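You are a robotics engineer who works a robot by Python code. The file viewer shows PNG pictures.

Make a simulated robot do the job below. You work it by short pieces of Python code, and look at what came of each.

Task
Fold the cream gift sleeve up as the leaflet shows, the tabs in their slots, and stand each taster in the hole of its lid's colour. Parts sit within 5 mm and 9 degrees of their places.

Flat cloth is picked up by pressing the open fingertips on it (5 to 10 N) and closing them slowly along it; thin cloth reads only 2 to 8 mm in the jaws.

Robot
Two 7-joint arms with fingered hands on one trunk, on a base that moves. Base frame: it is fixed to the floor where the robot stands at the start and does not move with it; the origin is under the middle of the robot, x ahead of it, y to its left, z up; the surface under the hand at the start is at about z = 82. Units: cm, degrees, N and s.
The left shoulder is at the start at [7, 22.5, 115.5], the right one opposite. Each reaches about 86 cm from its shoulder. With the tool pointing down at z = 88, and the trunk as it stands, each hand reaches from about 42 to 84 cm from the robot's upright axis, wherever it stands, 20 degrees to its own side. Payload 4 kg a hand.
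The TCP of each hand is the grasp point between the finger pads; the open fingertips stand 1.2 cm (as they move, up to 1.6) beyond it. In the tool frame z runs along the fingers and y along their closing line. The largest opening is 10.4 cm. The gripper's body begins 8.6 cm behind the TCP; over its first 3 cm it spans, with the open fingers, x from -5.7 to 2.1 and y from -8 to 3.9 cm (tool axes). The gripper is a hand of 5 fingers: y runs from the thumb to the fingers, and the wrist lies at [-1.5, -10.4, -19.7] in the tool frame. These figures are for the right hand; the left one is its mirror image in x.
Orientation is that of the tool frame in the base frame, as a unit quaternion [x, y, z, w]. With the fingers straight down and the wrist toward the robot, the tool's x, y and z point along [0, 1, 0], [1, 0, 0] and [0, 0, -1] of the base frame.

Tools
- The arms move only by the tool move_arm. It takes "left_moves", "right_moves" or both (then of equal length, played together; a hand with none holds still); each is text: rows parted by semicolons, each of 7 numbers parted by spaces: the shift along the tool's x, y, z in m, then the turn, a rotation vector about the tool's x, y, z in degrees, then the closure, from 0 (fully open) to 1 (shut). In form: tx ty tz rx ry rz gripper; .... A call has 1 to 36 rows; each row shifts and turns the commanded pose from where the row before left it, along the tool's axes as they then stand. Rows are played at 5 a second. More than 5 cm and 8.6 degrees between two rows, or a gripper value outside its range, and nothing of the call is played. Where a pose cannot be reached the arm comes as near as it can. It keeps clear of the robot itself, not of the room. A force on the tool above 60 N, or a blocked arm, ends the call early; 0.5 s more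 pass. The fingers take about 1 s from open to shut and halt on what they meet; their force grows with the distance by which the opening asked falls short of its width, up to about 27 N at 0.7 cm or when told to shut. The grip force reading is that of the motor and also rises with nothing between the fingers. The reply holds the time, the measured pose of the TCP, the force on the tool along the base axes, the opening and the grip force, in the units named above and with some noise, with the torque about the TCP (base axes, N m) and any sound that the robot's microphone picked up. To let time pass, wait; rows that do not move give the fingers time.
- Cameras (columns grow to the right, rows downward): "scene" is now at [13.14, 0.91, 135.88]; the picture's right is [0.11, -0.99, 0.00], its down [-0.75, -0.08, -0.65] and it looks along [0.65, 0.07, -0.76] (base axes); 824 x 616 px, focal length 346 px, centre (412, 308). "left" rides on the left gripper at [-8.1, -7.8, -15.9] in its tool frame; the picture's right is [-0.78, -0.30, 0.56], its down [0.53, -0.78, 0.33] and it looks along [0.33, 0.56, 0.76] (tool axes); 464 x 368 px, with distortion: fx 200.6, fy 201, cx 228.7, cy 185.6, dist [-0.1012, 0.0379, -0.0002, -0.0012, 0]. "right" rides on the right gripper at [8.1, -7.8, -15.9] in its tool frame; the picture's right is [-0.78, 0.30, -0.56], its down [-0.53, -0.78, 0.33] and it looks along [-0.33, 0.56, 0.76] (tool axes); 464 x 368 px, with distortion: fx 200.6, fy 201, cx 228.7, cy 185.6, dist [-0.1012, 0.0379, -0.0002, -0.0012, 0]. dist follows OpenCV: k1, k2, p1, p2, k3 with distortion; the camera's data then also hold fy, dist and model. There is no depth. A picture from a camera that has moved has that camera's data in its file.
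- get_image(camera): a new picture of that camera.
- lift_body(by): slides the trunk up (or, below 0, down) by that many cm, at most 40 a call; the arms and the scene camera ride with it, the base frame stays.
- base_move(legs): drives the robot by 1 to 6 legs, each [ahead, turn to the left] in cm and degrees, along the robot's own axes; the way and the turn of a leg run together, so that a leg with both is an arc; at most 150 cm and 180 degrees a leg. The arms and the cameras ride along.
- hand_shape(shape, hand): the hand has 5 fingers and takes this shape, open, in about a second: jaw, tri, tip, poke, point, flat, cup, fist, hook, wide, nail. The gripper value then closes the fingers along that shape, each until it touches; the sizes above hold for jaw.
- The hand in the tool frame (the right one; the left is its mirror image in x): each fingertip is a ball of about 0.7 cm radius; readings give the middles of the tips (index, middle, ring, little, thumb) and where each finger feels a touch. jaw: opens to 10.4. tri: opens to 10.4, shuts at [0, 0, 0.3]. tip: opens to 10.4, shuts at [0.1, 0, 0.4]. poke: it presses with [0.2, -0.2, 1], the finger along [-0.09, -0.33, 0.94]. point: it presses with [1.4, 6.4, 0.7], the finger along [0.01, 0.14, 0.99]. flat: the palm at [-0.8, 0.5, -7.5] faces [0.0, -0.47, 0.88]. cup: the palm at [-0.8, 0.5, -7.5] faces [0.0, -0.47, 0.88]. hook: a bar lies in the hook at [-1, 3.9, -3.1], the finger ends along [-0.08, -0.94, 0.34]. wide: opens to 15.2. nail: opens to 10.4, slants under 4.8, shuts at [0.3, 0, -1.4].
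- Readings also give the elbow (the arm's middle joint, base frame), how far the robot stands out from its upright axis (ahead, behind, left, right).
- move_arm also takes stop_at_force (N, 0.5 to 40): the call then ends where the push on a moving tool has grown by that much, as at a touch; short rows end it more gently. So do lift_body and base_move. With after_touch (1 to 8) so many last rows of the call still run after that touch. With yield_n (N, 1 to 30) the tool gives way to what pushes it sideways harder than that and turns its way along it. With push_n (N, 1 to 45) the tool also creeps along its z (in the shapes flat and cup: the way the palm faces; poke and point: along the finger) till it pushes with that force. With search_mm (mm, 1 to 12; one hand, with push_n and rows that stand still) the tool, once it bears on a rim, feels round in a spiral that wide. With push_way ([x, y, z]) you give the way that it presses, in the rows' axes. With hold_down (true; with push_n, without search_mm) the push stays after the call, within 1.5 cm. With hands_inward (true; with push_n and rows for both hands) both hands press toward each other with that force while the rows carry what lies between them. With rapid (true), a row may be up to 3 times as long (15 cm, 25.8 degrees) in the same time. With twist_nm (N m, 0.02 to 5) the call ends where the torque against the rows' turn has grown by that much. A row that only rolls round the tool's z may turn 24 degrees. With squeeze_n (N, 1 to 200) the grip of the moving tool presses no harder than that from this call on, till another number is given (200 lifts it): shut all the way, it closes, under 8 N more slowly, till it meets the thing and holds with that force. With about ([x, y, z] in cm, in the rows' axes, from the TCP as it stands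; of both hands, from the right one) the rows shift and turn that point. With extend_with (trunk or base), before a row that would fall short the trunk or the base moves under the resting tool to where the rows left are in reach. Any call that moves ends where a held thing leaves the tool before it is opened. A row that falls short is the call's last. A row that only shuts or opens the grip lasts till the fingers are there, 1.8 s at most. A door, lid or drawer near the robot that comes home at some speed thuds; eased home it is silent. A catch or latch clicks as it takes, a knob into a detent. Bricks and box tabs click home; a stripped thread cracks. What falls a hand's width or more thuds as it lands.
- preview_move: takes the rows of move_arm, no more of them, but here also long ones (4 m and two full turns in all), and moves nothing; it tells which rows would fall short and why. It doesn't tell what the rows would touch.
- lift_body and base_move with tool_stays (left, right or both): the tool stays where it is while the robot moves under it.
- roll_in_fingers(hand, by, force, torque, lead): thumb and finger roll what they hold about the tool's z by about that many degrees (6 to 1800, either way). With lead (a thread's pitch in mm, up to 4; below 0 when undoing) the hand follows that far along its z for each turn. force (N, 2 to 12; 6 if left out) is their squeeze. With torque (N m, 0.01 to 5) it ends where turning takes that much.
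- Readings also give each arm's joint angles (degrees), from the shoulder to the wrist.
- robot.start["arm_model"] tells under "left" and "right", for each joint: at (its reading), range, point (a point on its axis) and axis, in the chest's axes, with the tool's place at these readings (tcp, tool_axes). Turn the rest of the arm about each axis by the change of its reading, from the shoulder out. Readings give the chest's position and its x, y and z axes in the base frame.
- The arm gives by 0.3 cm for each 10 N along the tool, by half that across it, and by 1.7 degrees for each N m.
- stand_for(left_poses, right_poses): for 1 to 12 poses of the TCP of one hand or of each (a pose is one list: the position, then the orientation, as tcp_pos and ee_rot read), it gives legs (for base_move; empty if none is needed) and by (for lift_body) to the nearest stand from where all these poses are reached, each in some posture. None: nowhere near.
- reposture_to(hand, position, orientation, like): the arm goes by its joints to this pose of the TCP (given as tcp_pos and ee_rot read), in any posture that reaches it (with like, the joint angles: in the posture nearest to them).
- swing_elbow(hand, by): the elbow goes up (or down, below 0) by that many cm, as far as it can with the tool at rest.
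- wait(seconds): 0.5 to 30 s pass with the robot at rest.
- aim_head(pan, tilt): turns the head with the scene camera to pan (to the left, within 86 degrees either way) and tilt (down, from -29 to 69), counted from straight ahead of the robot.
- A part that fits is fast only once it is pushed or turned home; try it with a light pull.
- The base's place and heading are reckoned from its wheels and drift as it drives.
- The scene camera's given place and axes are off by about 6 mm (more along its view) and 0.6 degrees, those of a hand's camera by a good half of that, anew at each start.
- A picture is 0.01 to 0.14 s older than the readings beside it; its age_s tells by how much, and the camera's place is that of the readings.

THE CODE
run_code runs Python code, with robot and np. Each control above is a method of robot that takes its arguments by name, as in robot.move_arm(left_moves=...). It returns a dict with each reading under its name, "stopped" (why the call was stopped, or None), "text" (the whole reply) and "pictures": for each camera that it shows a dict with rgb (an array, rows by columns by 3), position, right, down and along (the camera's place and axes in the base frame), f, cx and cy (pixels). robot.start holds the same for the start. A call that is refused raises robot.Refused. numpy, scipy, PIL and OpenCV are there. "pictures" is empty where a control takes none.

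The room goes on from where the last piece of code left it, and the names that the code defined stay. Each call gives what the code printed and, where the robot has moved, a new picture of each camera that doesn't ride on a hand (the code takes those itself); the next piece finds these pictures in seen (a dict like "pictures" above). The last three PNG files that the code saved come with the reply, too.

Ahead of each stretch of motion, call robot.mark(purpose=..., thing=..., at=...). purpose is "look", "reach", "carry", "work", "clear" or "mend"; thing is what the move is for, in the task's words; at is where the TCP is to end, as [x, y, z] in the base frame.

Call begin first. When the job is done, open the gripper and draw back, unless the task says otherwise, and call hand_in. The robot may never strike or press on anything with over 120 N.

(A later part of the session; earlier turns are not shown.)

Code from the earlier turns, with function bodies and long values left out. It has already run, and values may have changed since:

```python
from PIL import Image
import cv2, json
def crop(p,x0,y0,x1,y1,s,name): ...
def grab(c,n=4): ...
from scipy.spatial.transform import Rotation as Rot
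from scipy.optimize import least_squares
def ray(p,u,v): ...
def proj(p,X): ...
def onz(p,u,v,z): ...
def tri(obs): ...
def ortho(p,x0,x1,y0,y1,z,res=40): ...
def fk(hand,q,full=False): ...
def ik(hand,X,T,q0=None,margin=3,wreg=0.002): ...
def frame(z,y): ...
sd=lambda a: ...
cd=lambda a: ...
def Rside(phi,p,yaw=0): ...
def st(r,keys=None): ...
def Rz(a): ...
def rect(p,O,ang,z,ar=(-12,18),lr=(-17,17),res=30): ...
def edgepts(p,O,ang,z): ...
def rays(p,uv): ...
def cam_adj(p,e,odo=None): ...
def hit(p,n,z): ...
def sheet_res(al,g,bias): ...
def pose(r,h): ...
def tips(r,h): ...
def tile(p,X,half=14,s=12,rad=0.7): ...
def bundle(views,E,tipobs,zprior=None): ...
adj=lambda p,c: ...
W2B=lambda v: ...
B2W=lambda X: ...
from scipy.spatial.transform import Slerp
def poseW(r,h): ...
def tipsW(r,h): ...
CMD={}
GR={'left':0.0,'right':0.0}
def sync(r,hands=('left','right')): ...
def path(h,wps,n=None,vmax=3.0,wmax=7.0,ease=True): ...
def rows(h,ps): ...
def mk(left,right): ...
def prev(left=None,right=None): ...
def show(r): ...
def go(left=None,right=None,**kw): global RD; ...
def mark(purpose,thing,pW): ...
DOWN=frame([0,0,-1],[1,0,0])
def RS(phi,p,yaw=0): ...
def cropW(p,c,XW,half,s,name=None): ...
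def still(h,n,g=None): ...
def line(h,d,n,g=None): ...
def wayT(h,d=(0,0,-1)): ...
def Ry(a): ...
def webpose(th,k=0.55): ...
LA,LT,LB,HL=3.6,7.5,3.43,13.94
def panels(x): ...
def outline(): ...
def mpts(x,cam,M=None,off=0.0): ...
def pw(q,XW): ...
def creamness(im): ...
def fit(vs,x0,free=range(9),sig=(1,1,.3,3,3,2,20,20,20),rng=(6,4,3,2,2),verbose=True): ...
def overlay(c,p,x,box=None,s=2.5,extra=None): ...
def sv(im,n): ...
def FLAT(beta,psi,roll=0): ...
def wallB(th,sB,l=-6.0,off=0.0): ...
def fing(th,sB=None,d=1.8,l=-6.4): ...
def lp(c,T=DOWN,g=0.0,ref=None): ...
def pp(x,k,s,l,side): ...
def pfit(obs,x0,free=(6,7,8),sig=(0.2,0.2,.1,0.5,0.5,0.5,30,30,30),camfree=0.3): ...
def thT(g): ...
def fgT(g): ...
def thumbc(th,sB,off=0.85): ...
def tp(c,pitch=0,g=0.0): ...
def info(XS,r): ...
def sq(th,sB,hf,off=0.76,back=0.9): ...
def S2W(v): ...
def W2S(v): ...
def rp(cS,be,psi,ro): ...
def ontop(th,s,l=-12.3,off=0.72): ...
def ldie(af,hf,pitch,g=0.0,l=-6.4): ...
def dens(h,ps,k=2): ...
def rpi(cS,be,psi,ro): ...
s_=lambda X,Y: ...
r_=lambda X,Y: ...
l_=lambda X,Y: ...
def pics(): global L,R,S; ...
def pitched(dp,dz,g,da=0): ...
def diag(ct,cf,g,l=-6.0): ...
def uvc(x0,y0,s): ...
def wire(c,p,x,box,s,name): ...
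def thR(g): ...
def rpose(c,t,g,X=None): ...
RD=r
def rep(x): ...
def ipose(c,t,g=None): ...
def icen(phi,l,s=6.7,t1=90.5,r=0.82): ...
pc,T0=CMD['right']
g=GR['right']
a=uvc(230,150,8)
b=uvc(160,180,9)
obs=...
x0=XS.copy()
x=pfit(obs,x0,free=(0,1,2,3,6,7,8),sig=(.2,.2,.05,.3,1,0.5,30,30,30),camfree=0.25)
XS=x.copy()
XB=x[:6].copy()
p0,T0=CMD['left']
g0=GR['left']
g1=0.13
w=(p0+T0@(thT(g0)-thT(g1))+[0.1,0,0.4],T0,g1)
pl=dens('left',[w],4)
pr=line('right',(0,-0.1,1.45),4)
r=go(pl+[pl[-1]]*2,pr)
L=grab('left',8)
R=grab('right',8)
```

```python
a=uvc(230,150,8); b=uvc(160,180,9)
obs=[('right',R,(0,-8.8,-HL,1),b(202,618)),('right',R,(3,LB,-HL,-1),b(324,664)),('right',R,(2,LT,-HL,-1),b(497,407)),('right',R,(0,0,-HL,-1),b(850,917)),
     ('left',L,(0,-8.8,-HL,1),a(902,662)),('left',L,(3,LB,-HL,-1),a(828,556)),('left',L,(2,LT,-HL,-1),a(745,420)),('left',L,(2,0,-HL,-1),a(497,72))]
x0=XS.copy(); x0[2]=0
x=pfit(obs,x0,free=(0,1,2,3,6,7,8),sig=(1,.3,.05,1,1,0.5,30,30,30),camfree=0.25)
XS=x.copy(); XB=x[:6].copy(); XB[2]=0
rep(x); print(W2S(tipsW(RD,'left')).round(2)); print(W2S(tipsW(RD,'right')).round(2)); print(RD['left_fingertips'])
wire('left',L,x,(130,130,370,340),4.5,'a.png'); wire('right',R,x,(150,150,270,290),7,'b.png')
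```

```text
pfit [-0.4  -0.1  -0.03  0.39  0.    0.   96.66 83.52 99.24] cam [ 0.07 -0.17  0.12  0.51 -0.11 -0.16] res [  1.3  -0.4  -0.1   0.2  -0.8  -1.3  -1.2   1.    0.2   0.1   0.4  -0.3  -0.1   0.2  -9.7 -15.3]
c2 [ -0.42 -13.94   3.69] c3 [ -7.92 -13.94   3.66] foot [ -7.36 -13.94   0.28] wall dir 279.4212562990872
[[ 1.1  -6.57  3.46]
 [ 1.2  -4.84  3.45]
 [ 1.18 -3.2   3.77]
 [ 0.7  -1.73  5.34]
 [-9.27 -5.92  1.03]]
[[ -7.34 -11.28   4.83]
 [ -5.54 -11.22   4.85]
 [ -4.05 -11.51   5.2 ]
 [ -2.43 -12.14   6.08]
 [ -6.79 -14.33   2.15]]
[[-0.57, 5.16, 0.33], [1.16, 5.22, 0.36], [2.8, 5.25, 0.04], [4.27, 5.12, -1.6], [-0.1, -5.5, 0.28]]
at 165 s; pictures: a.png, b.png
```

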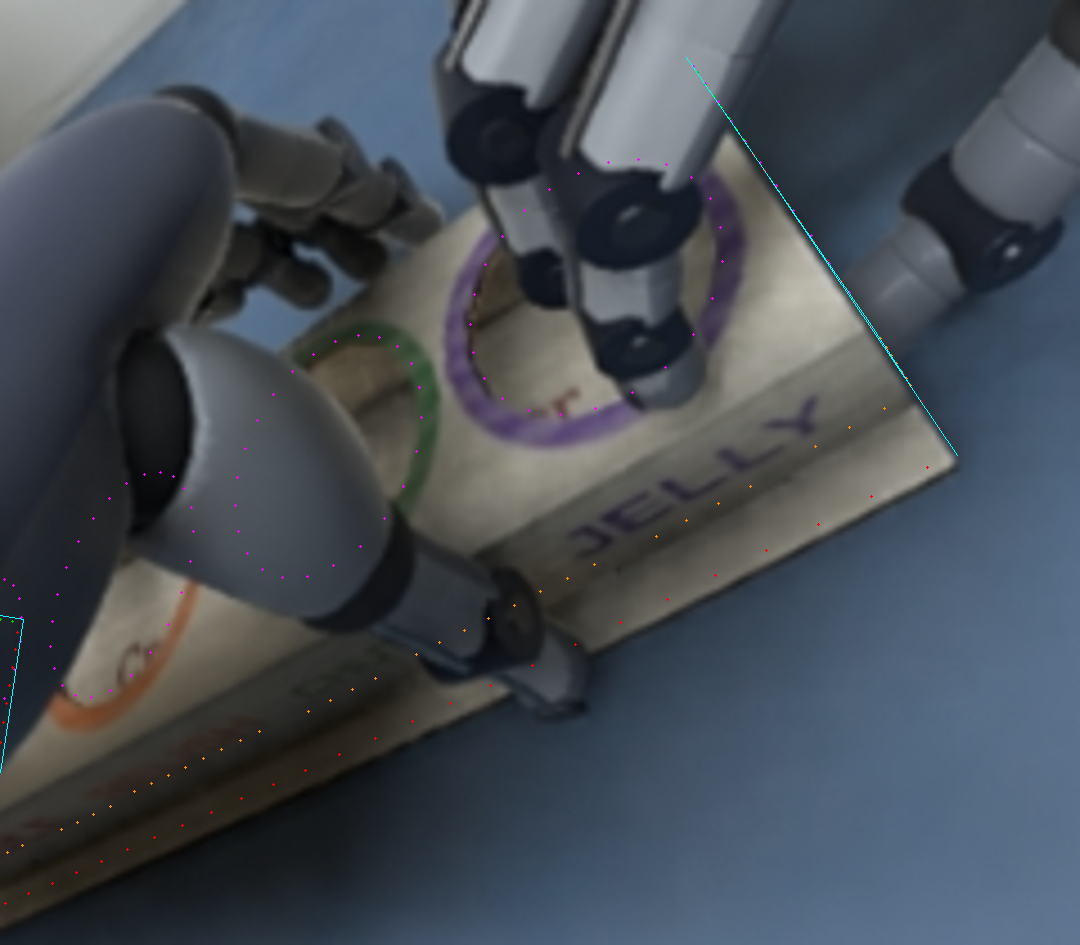

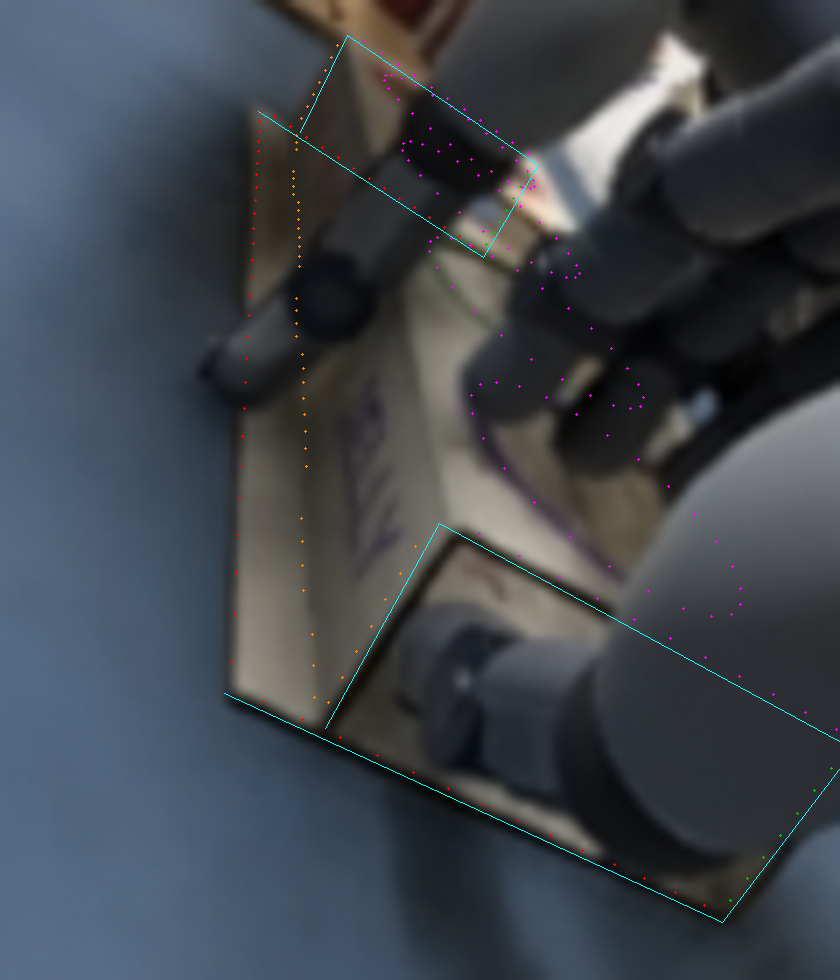

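```python
def endview(p,c,XB_,l=-HL,res=0.02,a0=-10,a1=1.5,h0=-0.8,h1=5):
    q=adj(p,c); A,Hh=np.meshgrid(np.arange(a0,a1,res),np.arange(h1,h0,-res))
    P=np.c_[A.ravel(),np.full(A.size,l),Hh.ravel()]@Rz(XB_[3]).T+[XB_[0],XB_[1],0]
    uv=pw(q,P).reshape(A.shape+(2,)).astype(np.float32)-0.5
    return cv2.remap(p['rgb'],uv[...,0],uv[...,1],cv2.INTER_CUBIC),A[0],Hh[:,0]
def darkline(im,av,hv,vert,rng,c0,w=0.45):
    g=im.astype(float).mean(2); out=[]
    for t in np.arange(rng[0],rng[1],0.1):
        if vert: i=np.argmin(abs(hv-t)); pr=g[i-2:i+3].mean(0); ax=av
        else: i=np.argmin(abs(av-t)); pr=g[:,i-2:i+3].mean(1); ax=hv
        m=abs(ax-c0(t))<w; j=np.argmin(np.where(m,pr,1e9)); lo=pr[j]
        k=abs(ax-ax[j])<0.3; thr=lo+0.5*(min(pr[k][0],pr[k][-1])-lo); ww=np.clip(thr-pr[k],0,None)
        out.append((t,(ax[k]*ww).sum()/max(ww.sum(),1e-6)))
    out=np.array(out); f=np.polyfit(out[:,0],out[:,1],1); return f,np.std(np.polyval(f,out[:,0])-out[:,1])
R=grab('right',16)
im,av,hv=endview(R,'right',XB)
Image.fromarray(im).resize((im.shape[1]*2,im.shape[0]*2),Image.BICUBIC).save('a.png')
for nm,vert,rng,c0 in [('front',1,(0.7,3.2),lambda t:-7.4-0.1*t),('top',0,(-7.2,-5.2),lambda t:3.6),('base',0,(-8.4,-0.8),lambda t:0.1),('back',1,(0.5,1.4),lambda t:0.05)]:
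    f,sd_=darkline(im,av,hv,vert,rng,c0); print(nm,'slope deg %.1f'%np.degrees(np.arctan(f[0])),'at mid %.2f'%np.polyval(f,np.mean(rng)),'sd %.3f'%sd_, f)
```

```text
front slope deg -5.7 at mid -7.48 sd 0.009 [-0.1  -7.28]
top slope deg 2.0 at mid 3.68 sd 0.003 [0.03 3.89]
base slope deg 0.8 at mid 0.12 sd 0.101 [0.01 0.18]
back slope deg -5.9 at mid 0.03 sd 0.004 [-0.1   0.13]
at 165 s; pictures: a.png
```

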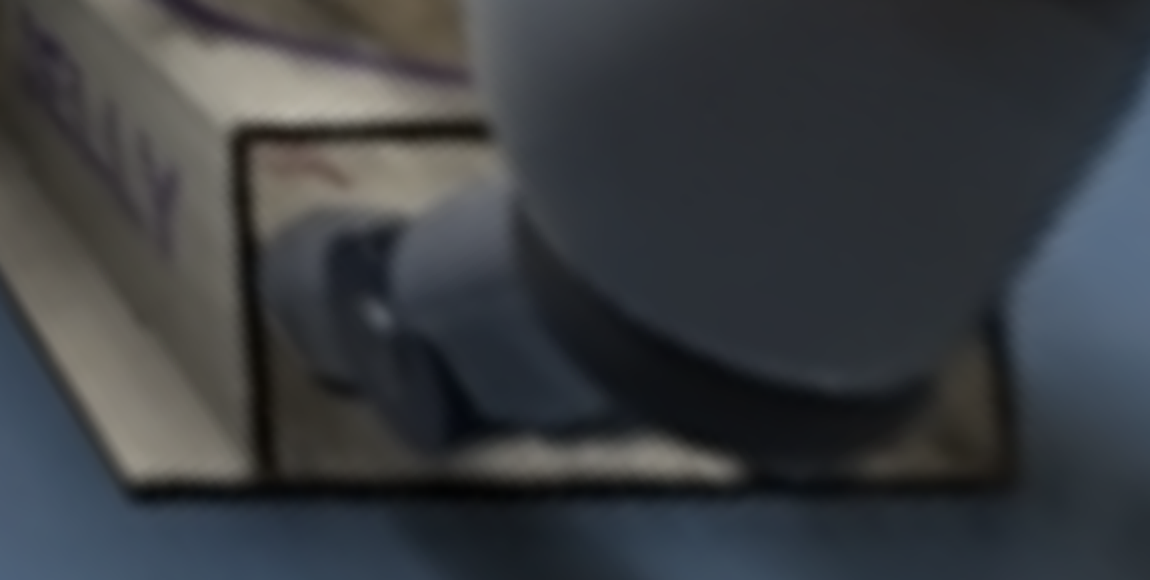

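```python
JAR={k:B2W(np.array([*v,90.0])) for k,v in dict(green=(60.0,19.05),red=(55.85,25.35),orange=(48.5,18.4),purple=(47.0,26.55)).items()}
print(JAR)
p0,T0=CMD['left']
hov=JAR['purple']+[0,-0.25,5.0]
Tm=Slerp([0,1],Rot.from_matrix(np.array([T0,DOWN])))
wl=[(p0+[-0.15,0,0.9],T0,0.10),(p0+[-0.3,0.3,5.0],T0,0.10),(np.array([-6.0,3.0,11.5]),Tm(0.5).as_matrix(),0.2),(np.array([-9.5,30,14.0]),DOWN,0.28),(hov,DOWN,0.28)]
pl=path('left',wl,vmax=3.6)
q0,Tq=CMD['right']
pr=path('right',[(q0+[0,-2.0,0.3],Tq,0.70),(np.array([-6.5,-22,6.5]),Tq,0.25),(np.array([-5.0,-30,10.0]),Tq,0.0)],n=9)
print(len(pl)); print([p[0].round(1).tolist() for p in pl])
t=prev(pl,pr)['text']
```

```text
{'green': array([-0.51, 35.41,  8.  ]), 'red': array([-2.71, 42.62,  8.  ]), 'orange': array([-11.72,  38.03,   8.  ]), 'purple': array([-10.86,  46.27,   8.  ])}
20
[[-4.2, -6.1, 3.2], [-4.3, -6.0, 5.6], [-4.4, -5.4, 8.0], [-5.0, -2.8, 9.7], [-5.6, 0.8, 11.0], [-6.2, 4.1, 11.7], [-6.7, 7.2, 12.2], [-7.1, 10.4, 12.7], [-7.6, 13.6, 13.0], [-8.0, 16.9, 13.4], [-8.4, 20.2, 13.6], [-8.8, 23.5, 13.8], [-9.2, 26.8, 14.0], [-9.5, 30.0, 14.0], [-9.8, 33.3, 14.0], [-10.1, 36.5, 13.8], [-10.4, 39.8, 13.6], [-10.6, 42.9, 13.3], [-10.8, 45.0, 13.1], [-10.9, 46.0, 13.0]]
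every row is in reach
left fingertips at the last pose, as now bent (base frame): [[52.1, 27.2, 94.5], [51.7, 28.8, 94.5], [51.2, 30.5, 94.9], [50.8, 31.9, 96.5], [41.7, 24.7, 94.7]]
right fingertips at the last pose, as now bent (base frame): [[73.1, -43.4, 93.0], [74.7, -43.0, 93.0], [76.3, -42.7, 93.3], [78.0, -43.0, 94.3], [74.4, -46.3, 90.3]]
at 165 s; pictures: scene
```

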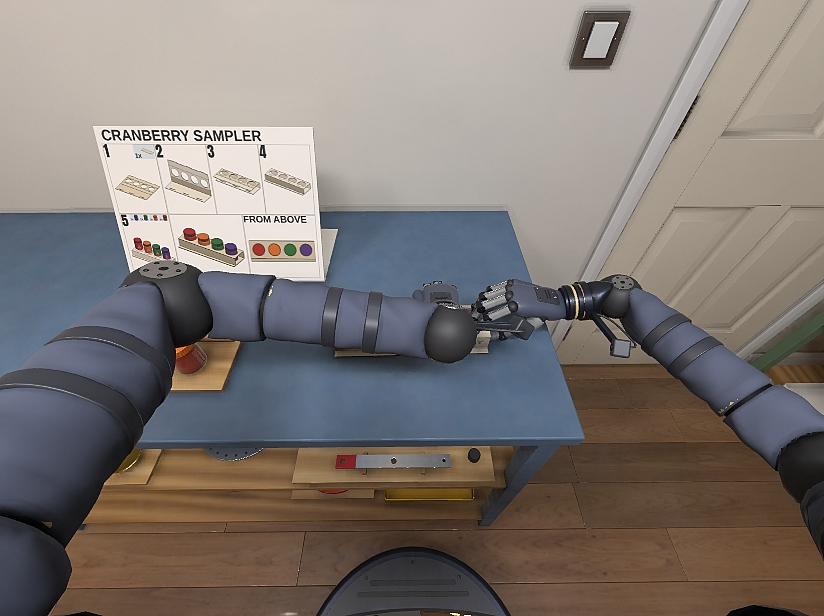

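```python
mark('reach','purple taster',hov)
r=go(pl,pr)
L=grab('left',8);R=grab('right',8);S=grab('scene',8)
crop(L,0,0,464,368,2.4,'a.png'); crop(R,110,90,330,290,5,'b.png'); crop(S,320,280,520,380,6,'c.png')
```

```text
left W [-10.85  46.02  12.9 ] err [ 0.01 -0.   -0.1 ] rot [-0.2  0.1  0.2] F [ 0.12  0.07 -0.6 ] Tq [ 0.02 -0.01  0.  ] w 7.74 g 0.1
    j [81.1, 94.4, -83.5, 112.5, 76.0, -52.8, 23.6] tips [[-6.45, 45.42, 12.51], [-6.48, 47.15, 12.49], [-15.37, 45.91, 12.56]]
right W [ -4.96 -30.07   9.79] err [ 0.04 -0.07 -0.21] rot [-0.7  0.8 -0.3] F [0.51 0.68 0.4 ] Tq [ 0.01 -0.01  0.01] w 10.02 g 0.0
    j [46.6, 51.8, -41.5, 59.7, 141.7, -91.4, -92.5] tips [[-5.44, -25.54, 13.4], [-3.77, -25.46, 13.44], [-5.05, -34.45, 5.73]]
stopped None t 170.5 chest z 115.68 {"left joints allow a turn about the tool's z of": [180.0, -150.0], "right joints allow a turn about the tool's z of": [260.0, -40.0]}
at 170 s; pictures: scene, a.png, b.png, c.png
```

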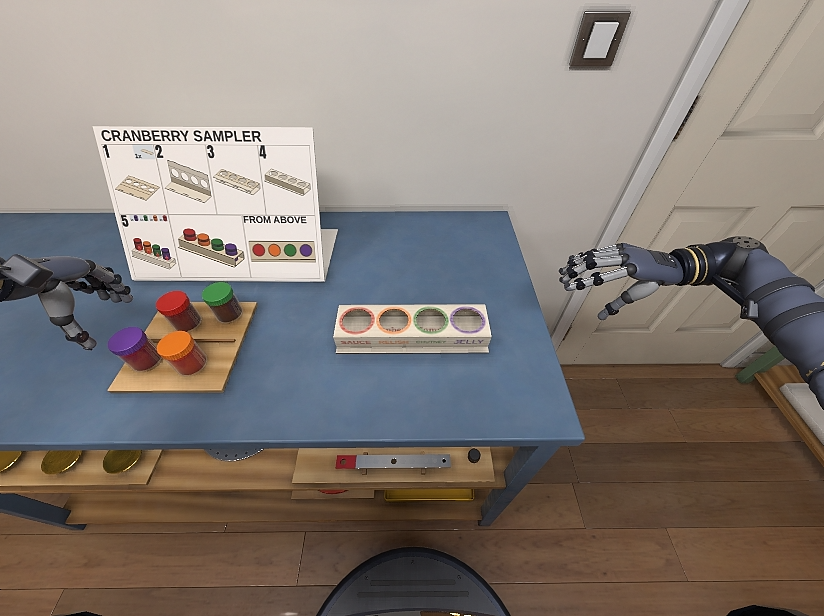

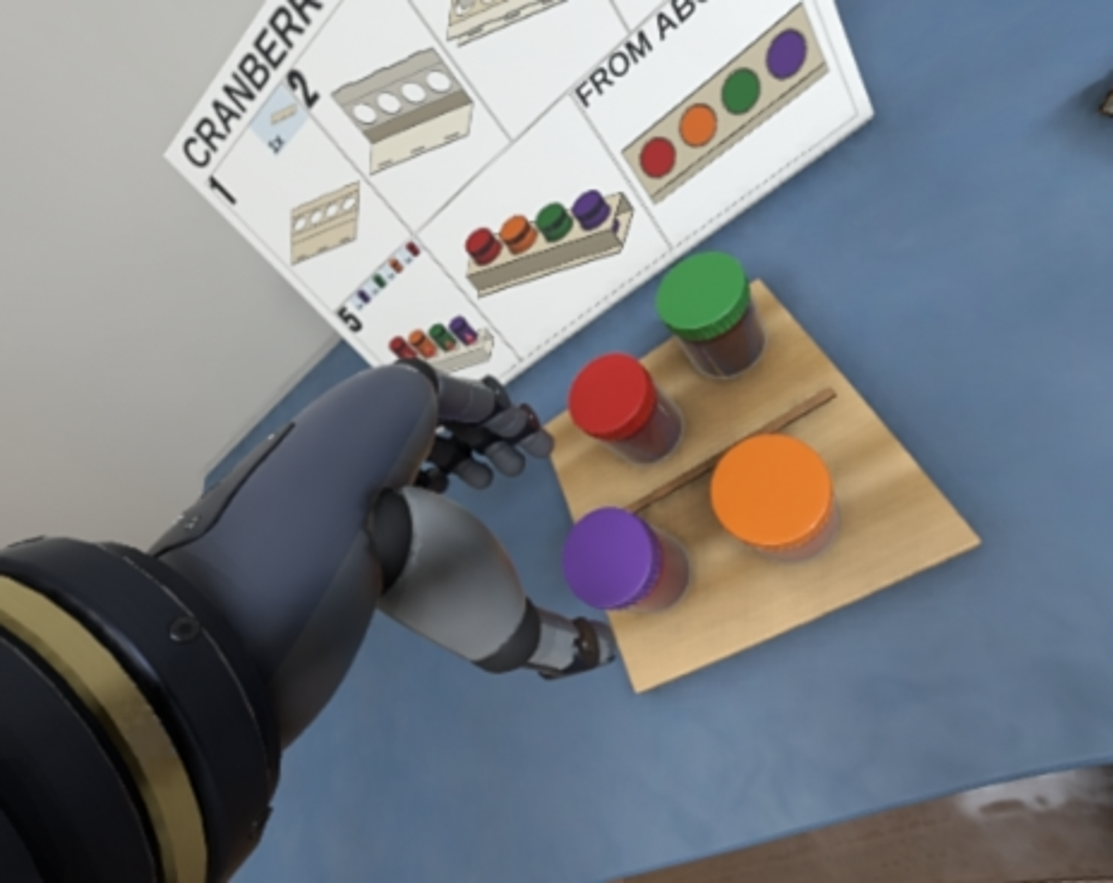

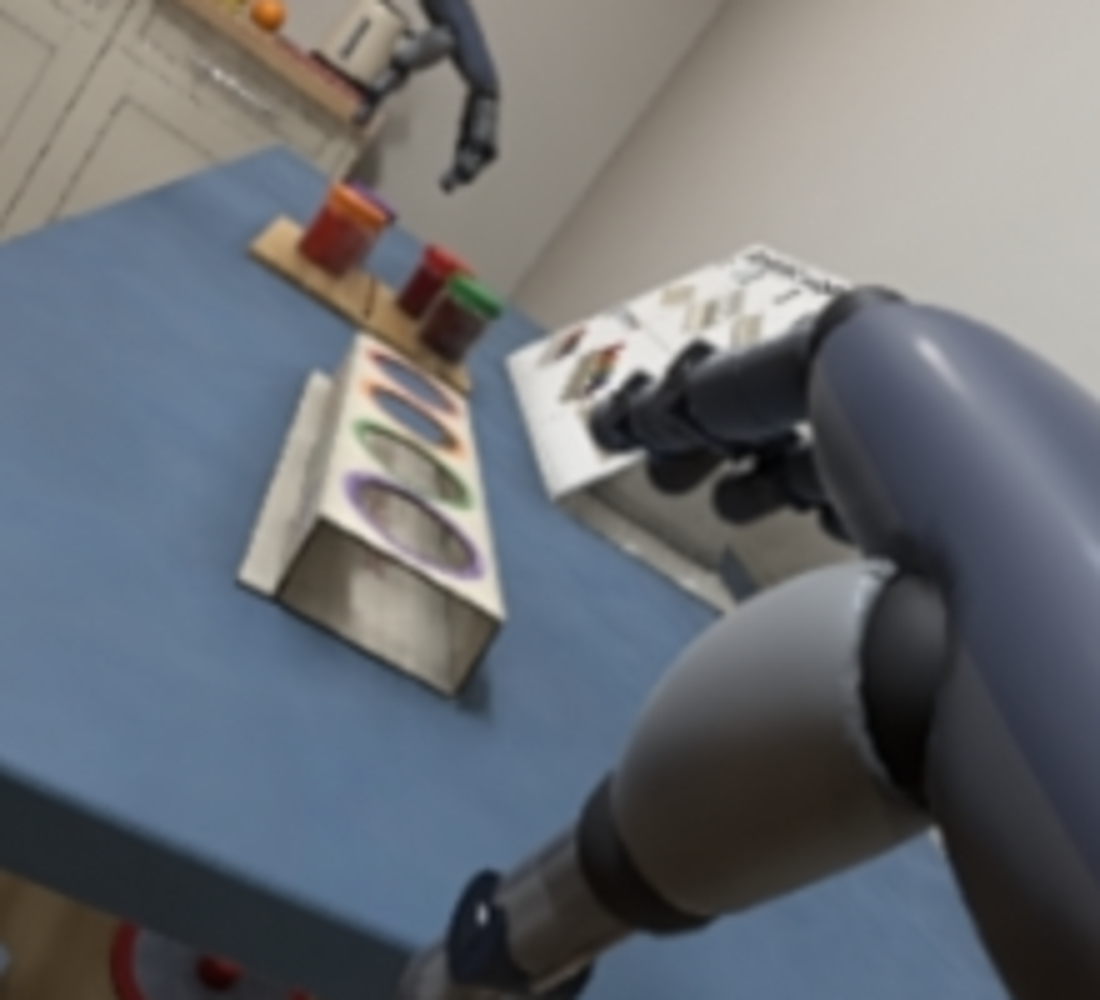

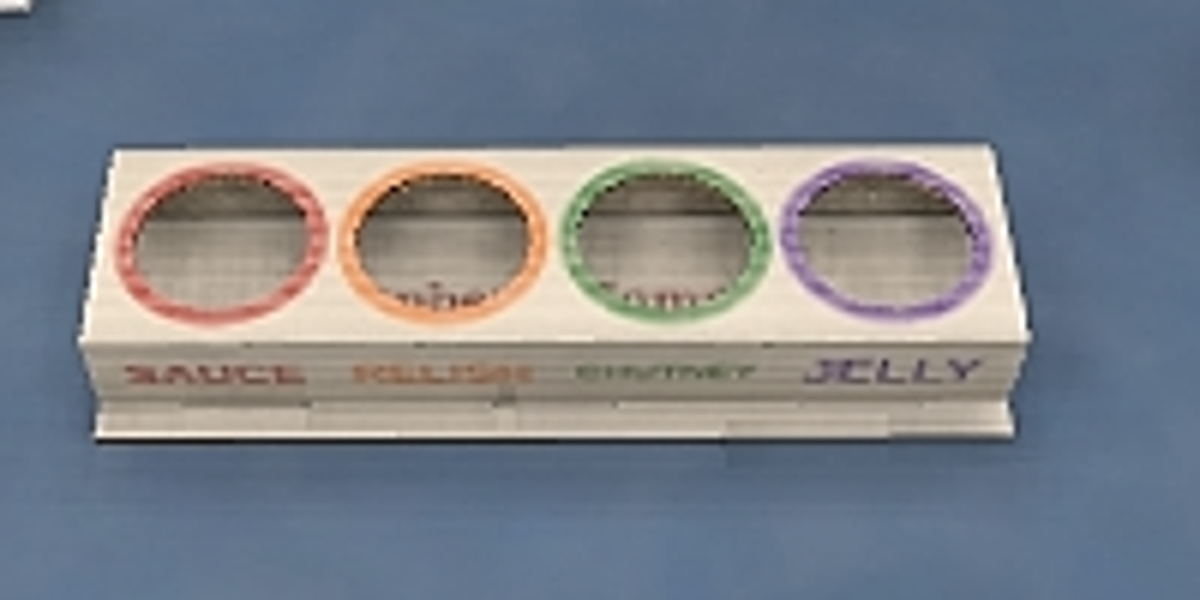

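```python
a=uvc(320,280,6); b=uvc(110,90,5)
obs=[('right',R,(0,-8.8,-HL,1),b(237,579)),('right',R,(3,LB,-HL,-1),b(273,595)),('right',R,(2,LT,-HL,-1),b(317,512)),('right',R,(0,0,-HL,-1),b(455,699)),('right',R,(2,0,-HL,-1),b(507,617)),('right',R,(0,-8.8,HL,1),b(314,370)),('right',R,(2,LT,HL,-1),b(359,334)),
     ('scene',S,(0,-8.8,-HL,1),a(1015,435)),('scene',S,(0,-8.8,HL,1),a(96,437)),('scene',S,(2,LT,-HL,-1),a(1031,340)),('scene',S,(2,LT,HL,-1),a(79,343)),('scene',S,(2,0,-HL,-1),a(992,144)),('scene',S,(2,0,HL,-1),a(114,150))]
x0=XS.copy(); x0[2]=0
x=pfit(obs,x0,free=(0,1,3,6,7,8),sig=(1,1,.05,2,1,0.5,30,30,30),camfree=0.15)
XS=x.copy(); XB=x[:6].copy(); XB[2]=0; rep(x)
R=grab('right',16); im,av,hv=endview(R,'right',XB)
for nm,vert,rng,c0 in [('front',1,(0.8,3.0),lambda t:-7.4-0.1*t),('top',0,(-7.0,-1.0),lambda t:3.6),('base',0,(-7,-0.8),lambda t:0.1),('back',1,(0.7,3.0),lambda t:0.0-0.1*t)]:
    f,sd_=darkline(im,av,hv,vert,rng,c0); print(nm,'slope deg %.1f'%np.degrees(np.arctan(f[0])),'at mid %.2f'%np.polyval(f,np.mean(rng)),'sd %.3f'%sd_, f)
Image.fromarray(im).resize((im.shape[1]*2,im.shape[0]*2),Image.BICUBIC).save('a.png')
crop(L,220,95,370,270,6,'b.png'); crop(S,95,270,265,400,7,'c.png')
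```

```text
pfit [-0.12 -0.35  0.   -0.12  0.    0.   94.8  86.   96.6 ] cam [ 0.03 -0.02  0.03 -0.04  0.02 -0.01] res [ 0.6 -0.5 -0.2  0.4  0.6  0.2 -1.2  0.  -0.8  0.  -0.  -0.1  0.3 -0.5 -0.5 -0.3  0.5  0.1 -0.8 -0.3  0.9 -0.  -0.4  0.7  0.5  0.3]
c2 [ -0.3  -13.94   3.73] c3 [ -7.8  -13.94   3.62] foot [ -7.36 -13.94   0.22] wall dir 277.3883895840968
front slope deg -4.0 at mid -7.44 sd 0.010 [-0.07 -7.3 ]
top slope deg 0.4 at mid 3.53 sd 0.045 [0.01 3.56]
base slope deg -1.1 at mid 0.02 sd 0.024 [-0.02 -0.06]
back slope deg -10.6 at mid 0.01 sd 0.012 [-0.19  0.36]
at 170 s; pictures: a.png, b.png, c.png
```

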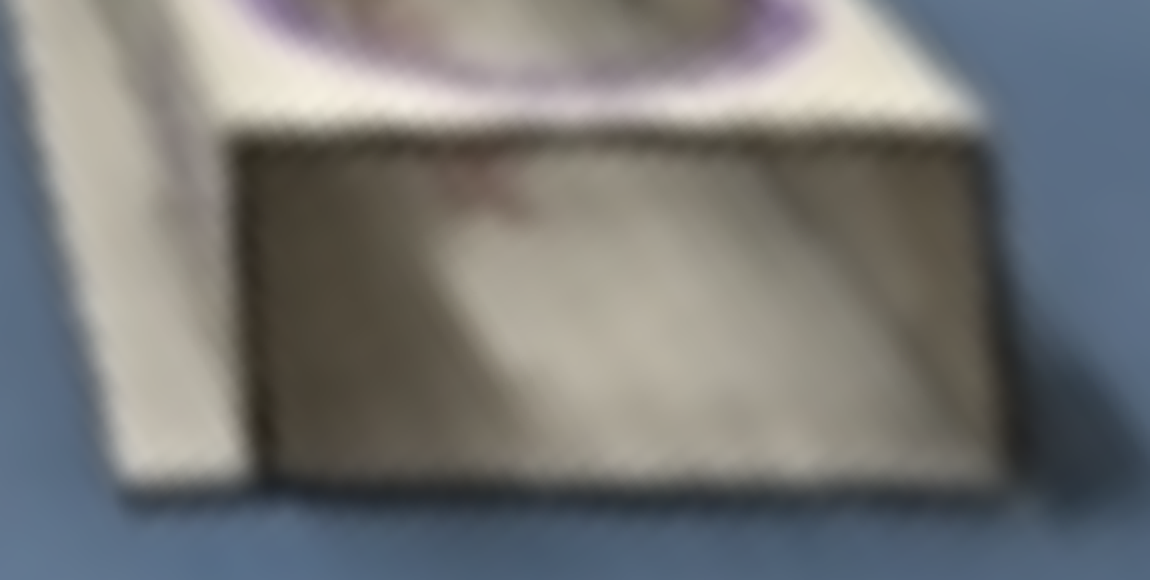

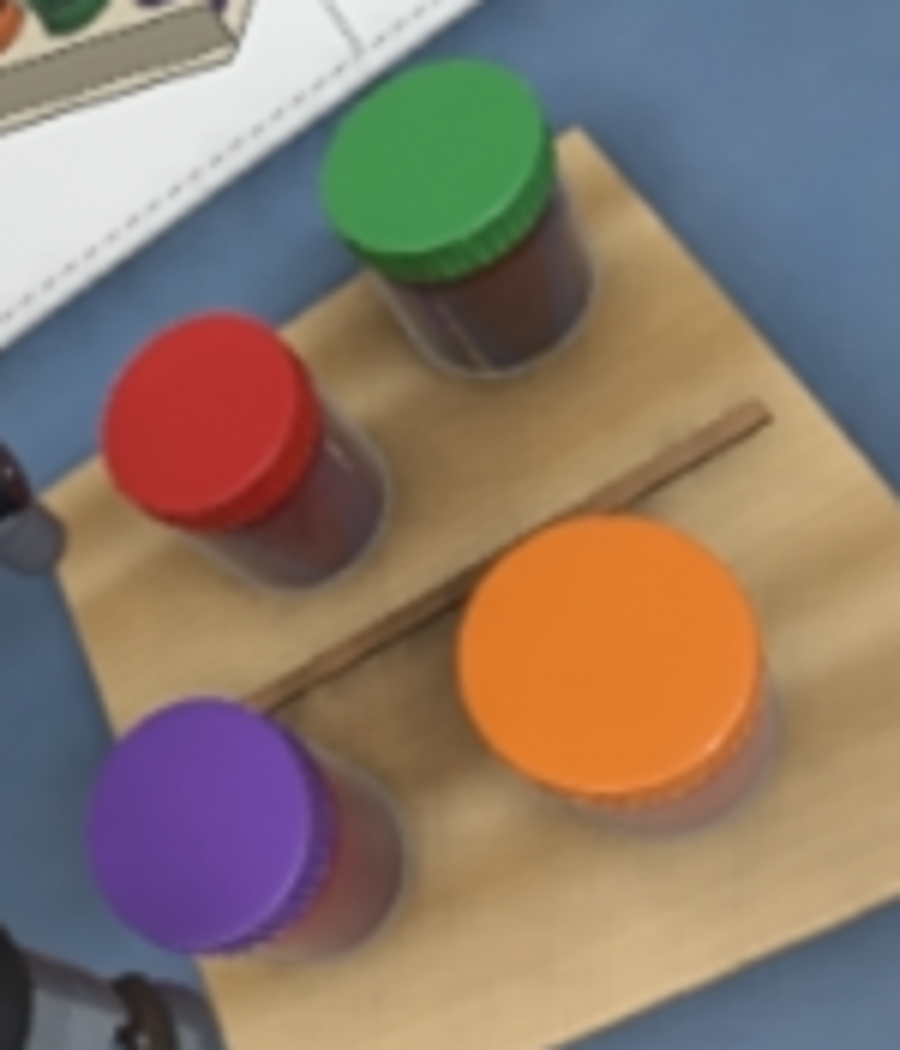

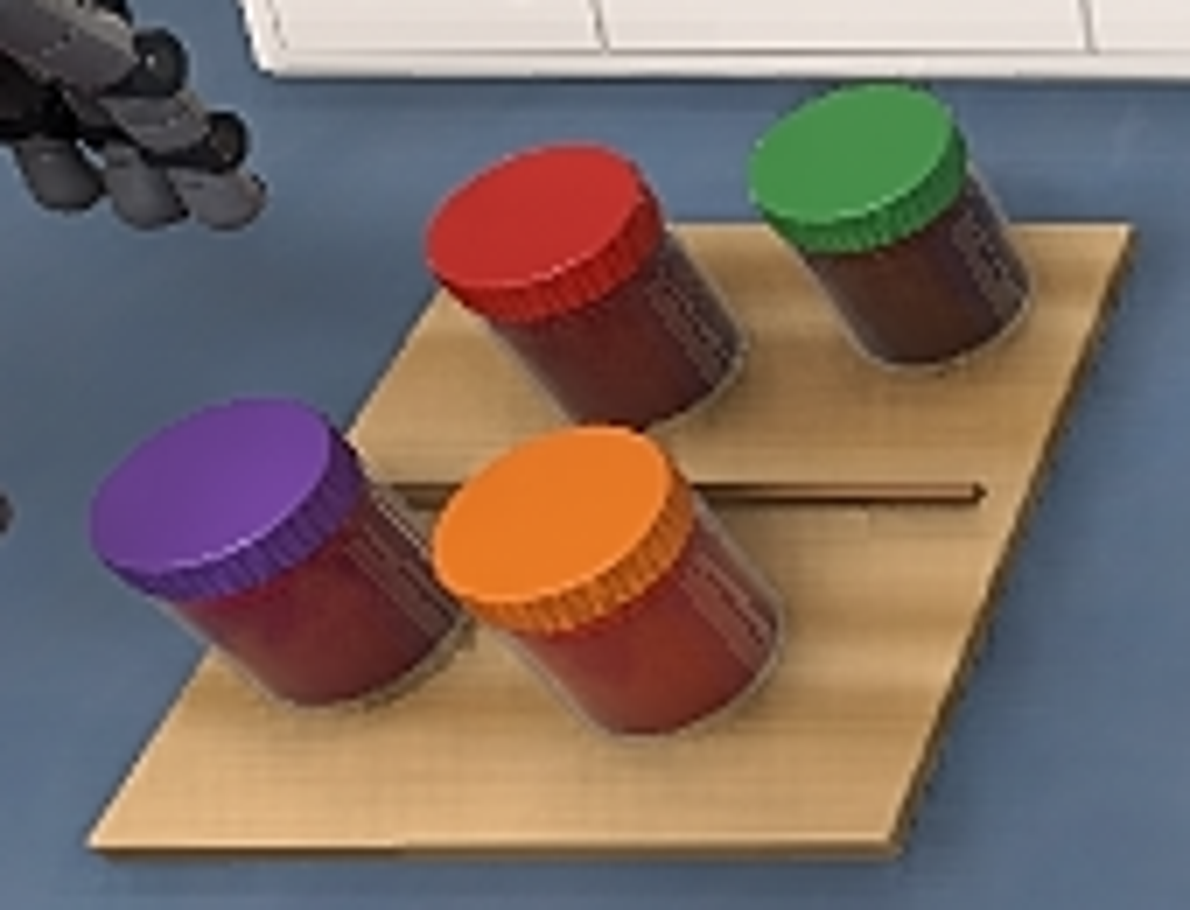

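```python
al_=uvc(220,95,6); as_=uvc(95,270,7)
TL_={'green':[(322,183),(345,118),(400,76),(465,59),(520,80),(545,130),(527,190),(470,238),(400,255),(350,238)],
'red':[(104,435),(125,370),(170,330),(220,313),(275,335),(303,390),(290,455),(245,502),(190,517),(130,492)],
'purple':[(89,830),(105,765),(150,715),(205,697),(270,722),(312,800),(300,880),(255,935),(195,952),(120,915)],
'orange':[(457,655),(480,580),(540,528),(610,515),(700,545),(758,640),(735,735),(670,785),(600,795),(510,757)]}
TS_={'green':[(750,175),(775,125),(830,92),(890,83),(940,100),(952,135),(920,180),(860,212),(800,220),(762,203)],
'red':[(426,245),(450,195),(510,157),(575,144),(625,160),(643,192),(610,242),(550,275),(485,287),(440,272)],
'purple':[(90,520),(115,465),(185,415),(260,398),(315,413),(328,450),(295,505),(225,552),(155,572),(105,555)],
'orange':[(432,545),(460,485),(525,440),(595,425),(655,442),(672,485),(640,545),(575,590),(500,603),(447,583)]}
BL_={'green':[(410,340),(450,368),(490,377),(545,360),(585,315),(596,270)],'red':[(240,572),(300,590),(355,568),(385,520),(388,485)],'purple':[(310,962),(370,930),(400,885),(403,845)],'orange':[(600,822),(665,838),(735,812),(778,745)]}
BS_={'green':[(865,352),(920,373),(985,355),(1025,310),(1033,285)],'orange':[(590,720),(645,742),(715,722),(770,670),(785,620)],'purple':[(270,695),(330,712),(400,690),(455,650)],'red':[(680,418),(730,380),(748,345)]}
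ql,qs=adj(L,'left'),adj(S,'scene'); names=['purple','green','orange','red']
def onh(q,uv,h): return B2W(onz(q,uv[0],uv[1],82+h))[:2]
def circ(P):
    P=np.array(P); s=least_squares(lambda z:np.linalg.norm(P-z[:2],axis=1)-z[2],np.r_[P.mean(0),2.5]); return s.x
def fj(z):
    ht,rt,hb,rb=z[8:12]; out=[]
    for i,k in enumerate(names):
        c=z[2*i:2*i+2]
        for q,f,Tp,Bp in ((ql,al_,TL_,BL_),(qs,as_,TS_,BS_)):
            out+=[np.linalg.norm(onh(q,f(*p),ht)-c)-rt for p in Tp[k]]+[np.linalg.norm(onh(q,f(*p),hb)-c)-rb for p in Bp[k]]
    return np.array(out)
s=least_squares(fj,np.r_[np.ravel([JAR[k][:2] for k in names]),8,2.5,0.8,2.3]); print(s.x,np.std(s.fun))
for i,k in enumerate(names):
    print(k,JAR[k],circ([onh(ql,al_(*p),s.x[8]) for p in TL_[k]]),circ([onh(qs,as_(*p),s.x[8]) for p in TS_[k]]))
JZ=s.x.copy()
print('board',[B2W(tri([(ql,*u),(qs,*v)])[0]) for u,v in [(al_(578,126),as_(1133,226)),(np.array([980,541])/2.4,as_(892,845)),(np.array([637,691])/2.4,as_(88,845))]])
print('index tip',B2W(tri([(ql,*al_(33,545)),(qs,*as_(222,200))])[0]),tipsW(RD,'left')[0])
```

```text
[-10.71  46.53  -0.12  35.64 -11.63  38.24  -2.36  42.83   7.61   2.5    1.29   2.32] 0.09156530130585747
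purple [-10.86  46.27   8.  ] [-10.69  46.41   2.48] [-10.73  46.63   2.47]
green [-0.51 35.41  8.  ] [-0.2  35.62  2.49] [-0.06 35.63  2.5 ]
orange [-11.72  38.03   8.  ] [-11.57  38.25   2.5 ] [-11.67  38.24   2.55]
red [-2.71 42.62  8.  ] [-2.49 42.74  2.5 ] [-2.3  42.89  2.51]
board [array([ 3.3 , 31.45,  0.94]), array([-16.4 ,  31.63,   0.56]), array([-16.34,  50.5 ,   0.82])]
index tip [-6.71 45.28 12.84] [-6.45 45.42 12.51]
at 170 s; pictures: none, as the robot has not moved
```

```python
JAR={'purple':np.array([-10.7,46.45,7.5]),'green':np.array([-0.17,35.62,7.5]),'orange':np.array([-11.6,38.24,7.5]),'red':np.array([-2.44,42.78,7.5])}
def gpose(k,T=DOWN,dz=0.0): return JAR[k]-T@np.array([0.2,-0.03,0])+[0,0,0.02+dz]
pg=gpose('purple')
ps=path('left',[(pg+[0,0,2.0],DOWN,0.32),(pg,DOWN,0.36)],n=5)
mark('reach','purple taster',pg)
r=go(ps+[(pg,DOWN,0.60)]*2,None,squeeze_n=12)
print(r['left_fingertips'])
L=grab('left',6); crop(L,170,130,350,290,6,'a.png')
```

```text
left W [-10.76  46.18   7.38] err [-0.09 -0.07 -0.14] rot [-0.3 -0.   0.2] F [-0.58  0.17  0.1 ] Tq [ 0.01 -0.02  0.02] w 4.17 g 4.3
    j [75.4, 93.1, -88.0, 110.8, 70.4, -43.6, 26.7] tips [[-7.89, 45.57, 6.97], [-7.83, 47.35, 6.99], [-13.78, 46.18, 7.06]]
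right W [ -4.95 -30.07   9.78] err [ 0.05 -0.07 -0.22] rot [-0.6  0.8 -0.3] F [0.5  0.27 0.7 ] Tq [-0.   -0.01 -0.01] w 10.02 g 0.0
    j [46.6, 51.8, -41.5, 59.6, 141.7, -91.5, -92.6] tips [[-5.43, -25.55, 13.4], [-3.76, -25.47, 13.44], [-5.04, -34.44, 5.71]]
stopped None t 173.2 chest z 115.68 {'left_mean force': [-0.1, 0.04, -0.06], 'left_touch': [[-0.38, 2.43, 0.38], [0.97, 2.4, 0.43], None, None, [-0.03, -2.42, 0.32]], 'right_mean force': [0.0, -0.09, 0.09], "left joints allow a turn about the tool's z of": [180.0, -150.0]}
[[-0.62, 2.87, 0.41], [1.16, 2.94, 0.39], [2.67, 2.31, 0.04], [4.17, 2.41, -1.25], [0.01, -3.02, 0.32]]
at 173 s; pictures: scene, a.png
```

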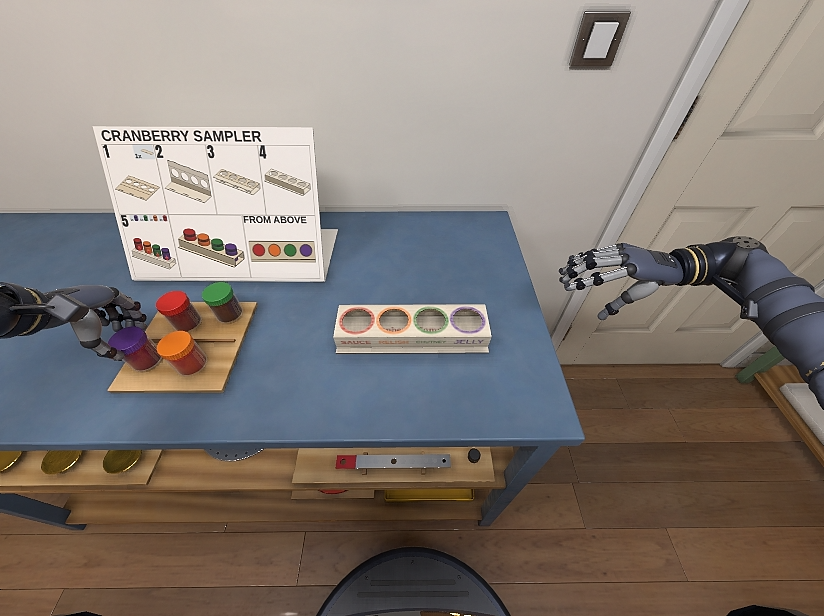

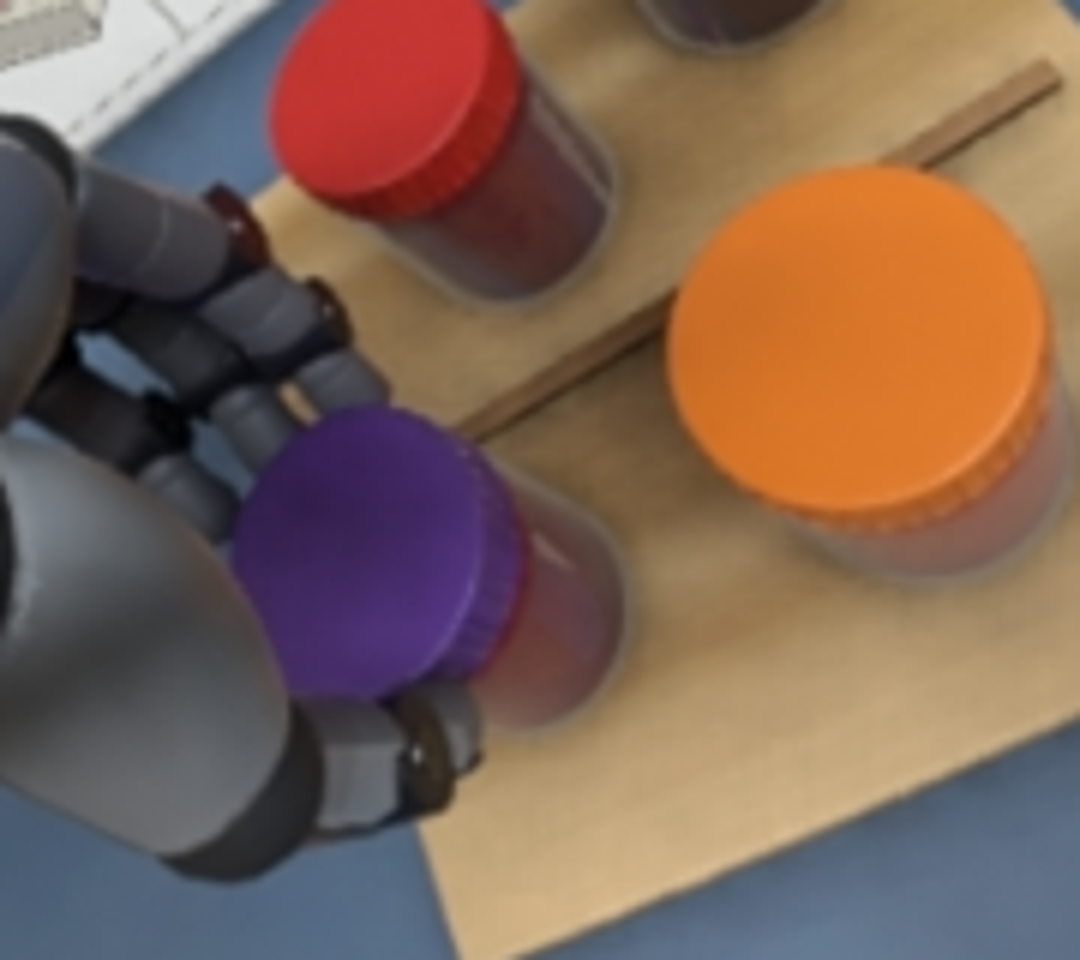

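```python
L0p=L; RD0=RD
HOLE={k:pp(XS,2,3.8,l,-1) for k,l in dict(purple=-10.17,green=-3.39,orange=3.39,red=10.17).items()}
print(HOLE)
GG=0.70
def above(k,h): return np.array([HOLE[k][0]+0.1+0.08+0.05,HOLE[k][1]-0.2,h])
p0=CMD['left'][0].copy(); GR['left']=GG
tg=above('purple',11.9)
wl=[(p0+[0,0,1.5],DOWN,GG),(p0+[0,-0.4,6.3],DOWN,GG),(p0+[0.3,-3.5,8.7],DOWN,GG),(np.array([-8.8,31,16.2]),DOWN,GG),(np.array([-4.6,-2.0,13.8]),DOWN,GG),(tg,DOWN,GG)]
pl=[(p0,DOWN,GG)]+path('left',wl,vmax=3.4)
print(len(pl),[p[0].round(1).tolist() for p in pl])
t=prev(pl,None)['text']
if 'every row is in reach' in t:
    mark('carry','purple taster',tg)
    r=go(pl+[pl[-1]],None)
    print(r['left_fingertips'])
    L=grab('left',8);R=grab('right',8);S=grab('scene',8)
    crop(L,170,130,370,310,5.5,'a.png'); crop(R,130,110,250,240,8,'b.png')
```

```text
{'purple': array([ -4.25, -10.51,   3.81]), 'green': array([-4.23, -3.73,  3.81]), 'orange': array([-4.22,  3.05,  3.81]), 'red': array([-4.2 ,  9.83,  3.81])}
24 [[-10.7, 46.2, 7.5], [-10.7, 46.2, 8.4], [-10.7, 46.2, 10.3], [-10.7, 46.0, 13.2], [-10.5, 44.3, 15.6], [-10.2, 41.4, 16.2], [-9.8, 38.3, 16.2], [-9.4, 35.1, 16.2], [-8.9, 31.9, 16.2], [-8.5, 28.8, 16.2], [-8.1, 25.7, 16.1], [-7.6, 22.6, 16.0], [-7.2, 19.4, 15.8], [-6.8, 16.3, 15.6], [-6.3, 13.2, 15.4], [-5.9, 10.1, 15.1], [-5.5, 7.0, 14.8], [-5.2, 3.9, 14.5], [-4.9, 0.8, 14.1], [-4.6, -2.3, 13.8], [-4.3, -5.3, 13.2], [-4.2, -8.0, 12.6], [-4.1, -9.8, 12.1], [-4.0, -10.7, 11.9]]
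every row is in reach
left fingertips at the last pose, as now bent (base frame): [[72.5, -25.9, 93.4], [72.1, -24.3, 93.4], [71.0, -22.9, 93.8], [70.8, -21.4, 95.0], [66.7, -27.0, 93.5]]
left W [ -4.05 -10.67  11.84] err [-0.04  0.04 -0.06] rot [-0.1  0.1 -0.1] F [-0.07  0.12 -2.  ] Tq [-0.   -0.04 -0.04] w 4.04 g 12.2
    j [83.5, 2.6, -86.3, 89.9, 46.6, -90.8, 85.5] tips [[-1.19, -11.29, 11.43], [-1.11, -9.51, 11.44], [-6.92, -10.65, 11.56]]
right W [ -4.92 -30.09   9.77] err [ 0.08 -0.09 -0.23] rot [-0.6  0.8 -0.3] F [-0.08  0.44 -0.2 ] Tq [ 0.   -0.03 -0.04] w 10.02 g 0.1
    j [46.7, 51.9, -41.5, 59.8, 141.7, -91.5, -92.4] tips [[-5.41, -25.57, 13.39], [-3.74, -25.49, 13.43], [-5.02, -34.46, 5.7]]
stopped None t 178.6 chest z 115.42 {'left_touch': [[-0.42, 2.47, 0.42], [0.94, 2.32, 0.4], None, None, [0.02, -2.35, 0.23]], "left joints allow a turn about the tool's z of": [150.0, -70.0]}
[[-0.62, 2.87, 0.41], [1.16, 2.94, 0.39], [2.68, 2.18, -0.01], [4.17, 2.41, -1.25], [0.01, -2.87, 0.28]]
at 179 s; pictures: scene, a.png, b.png
```

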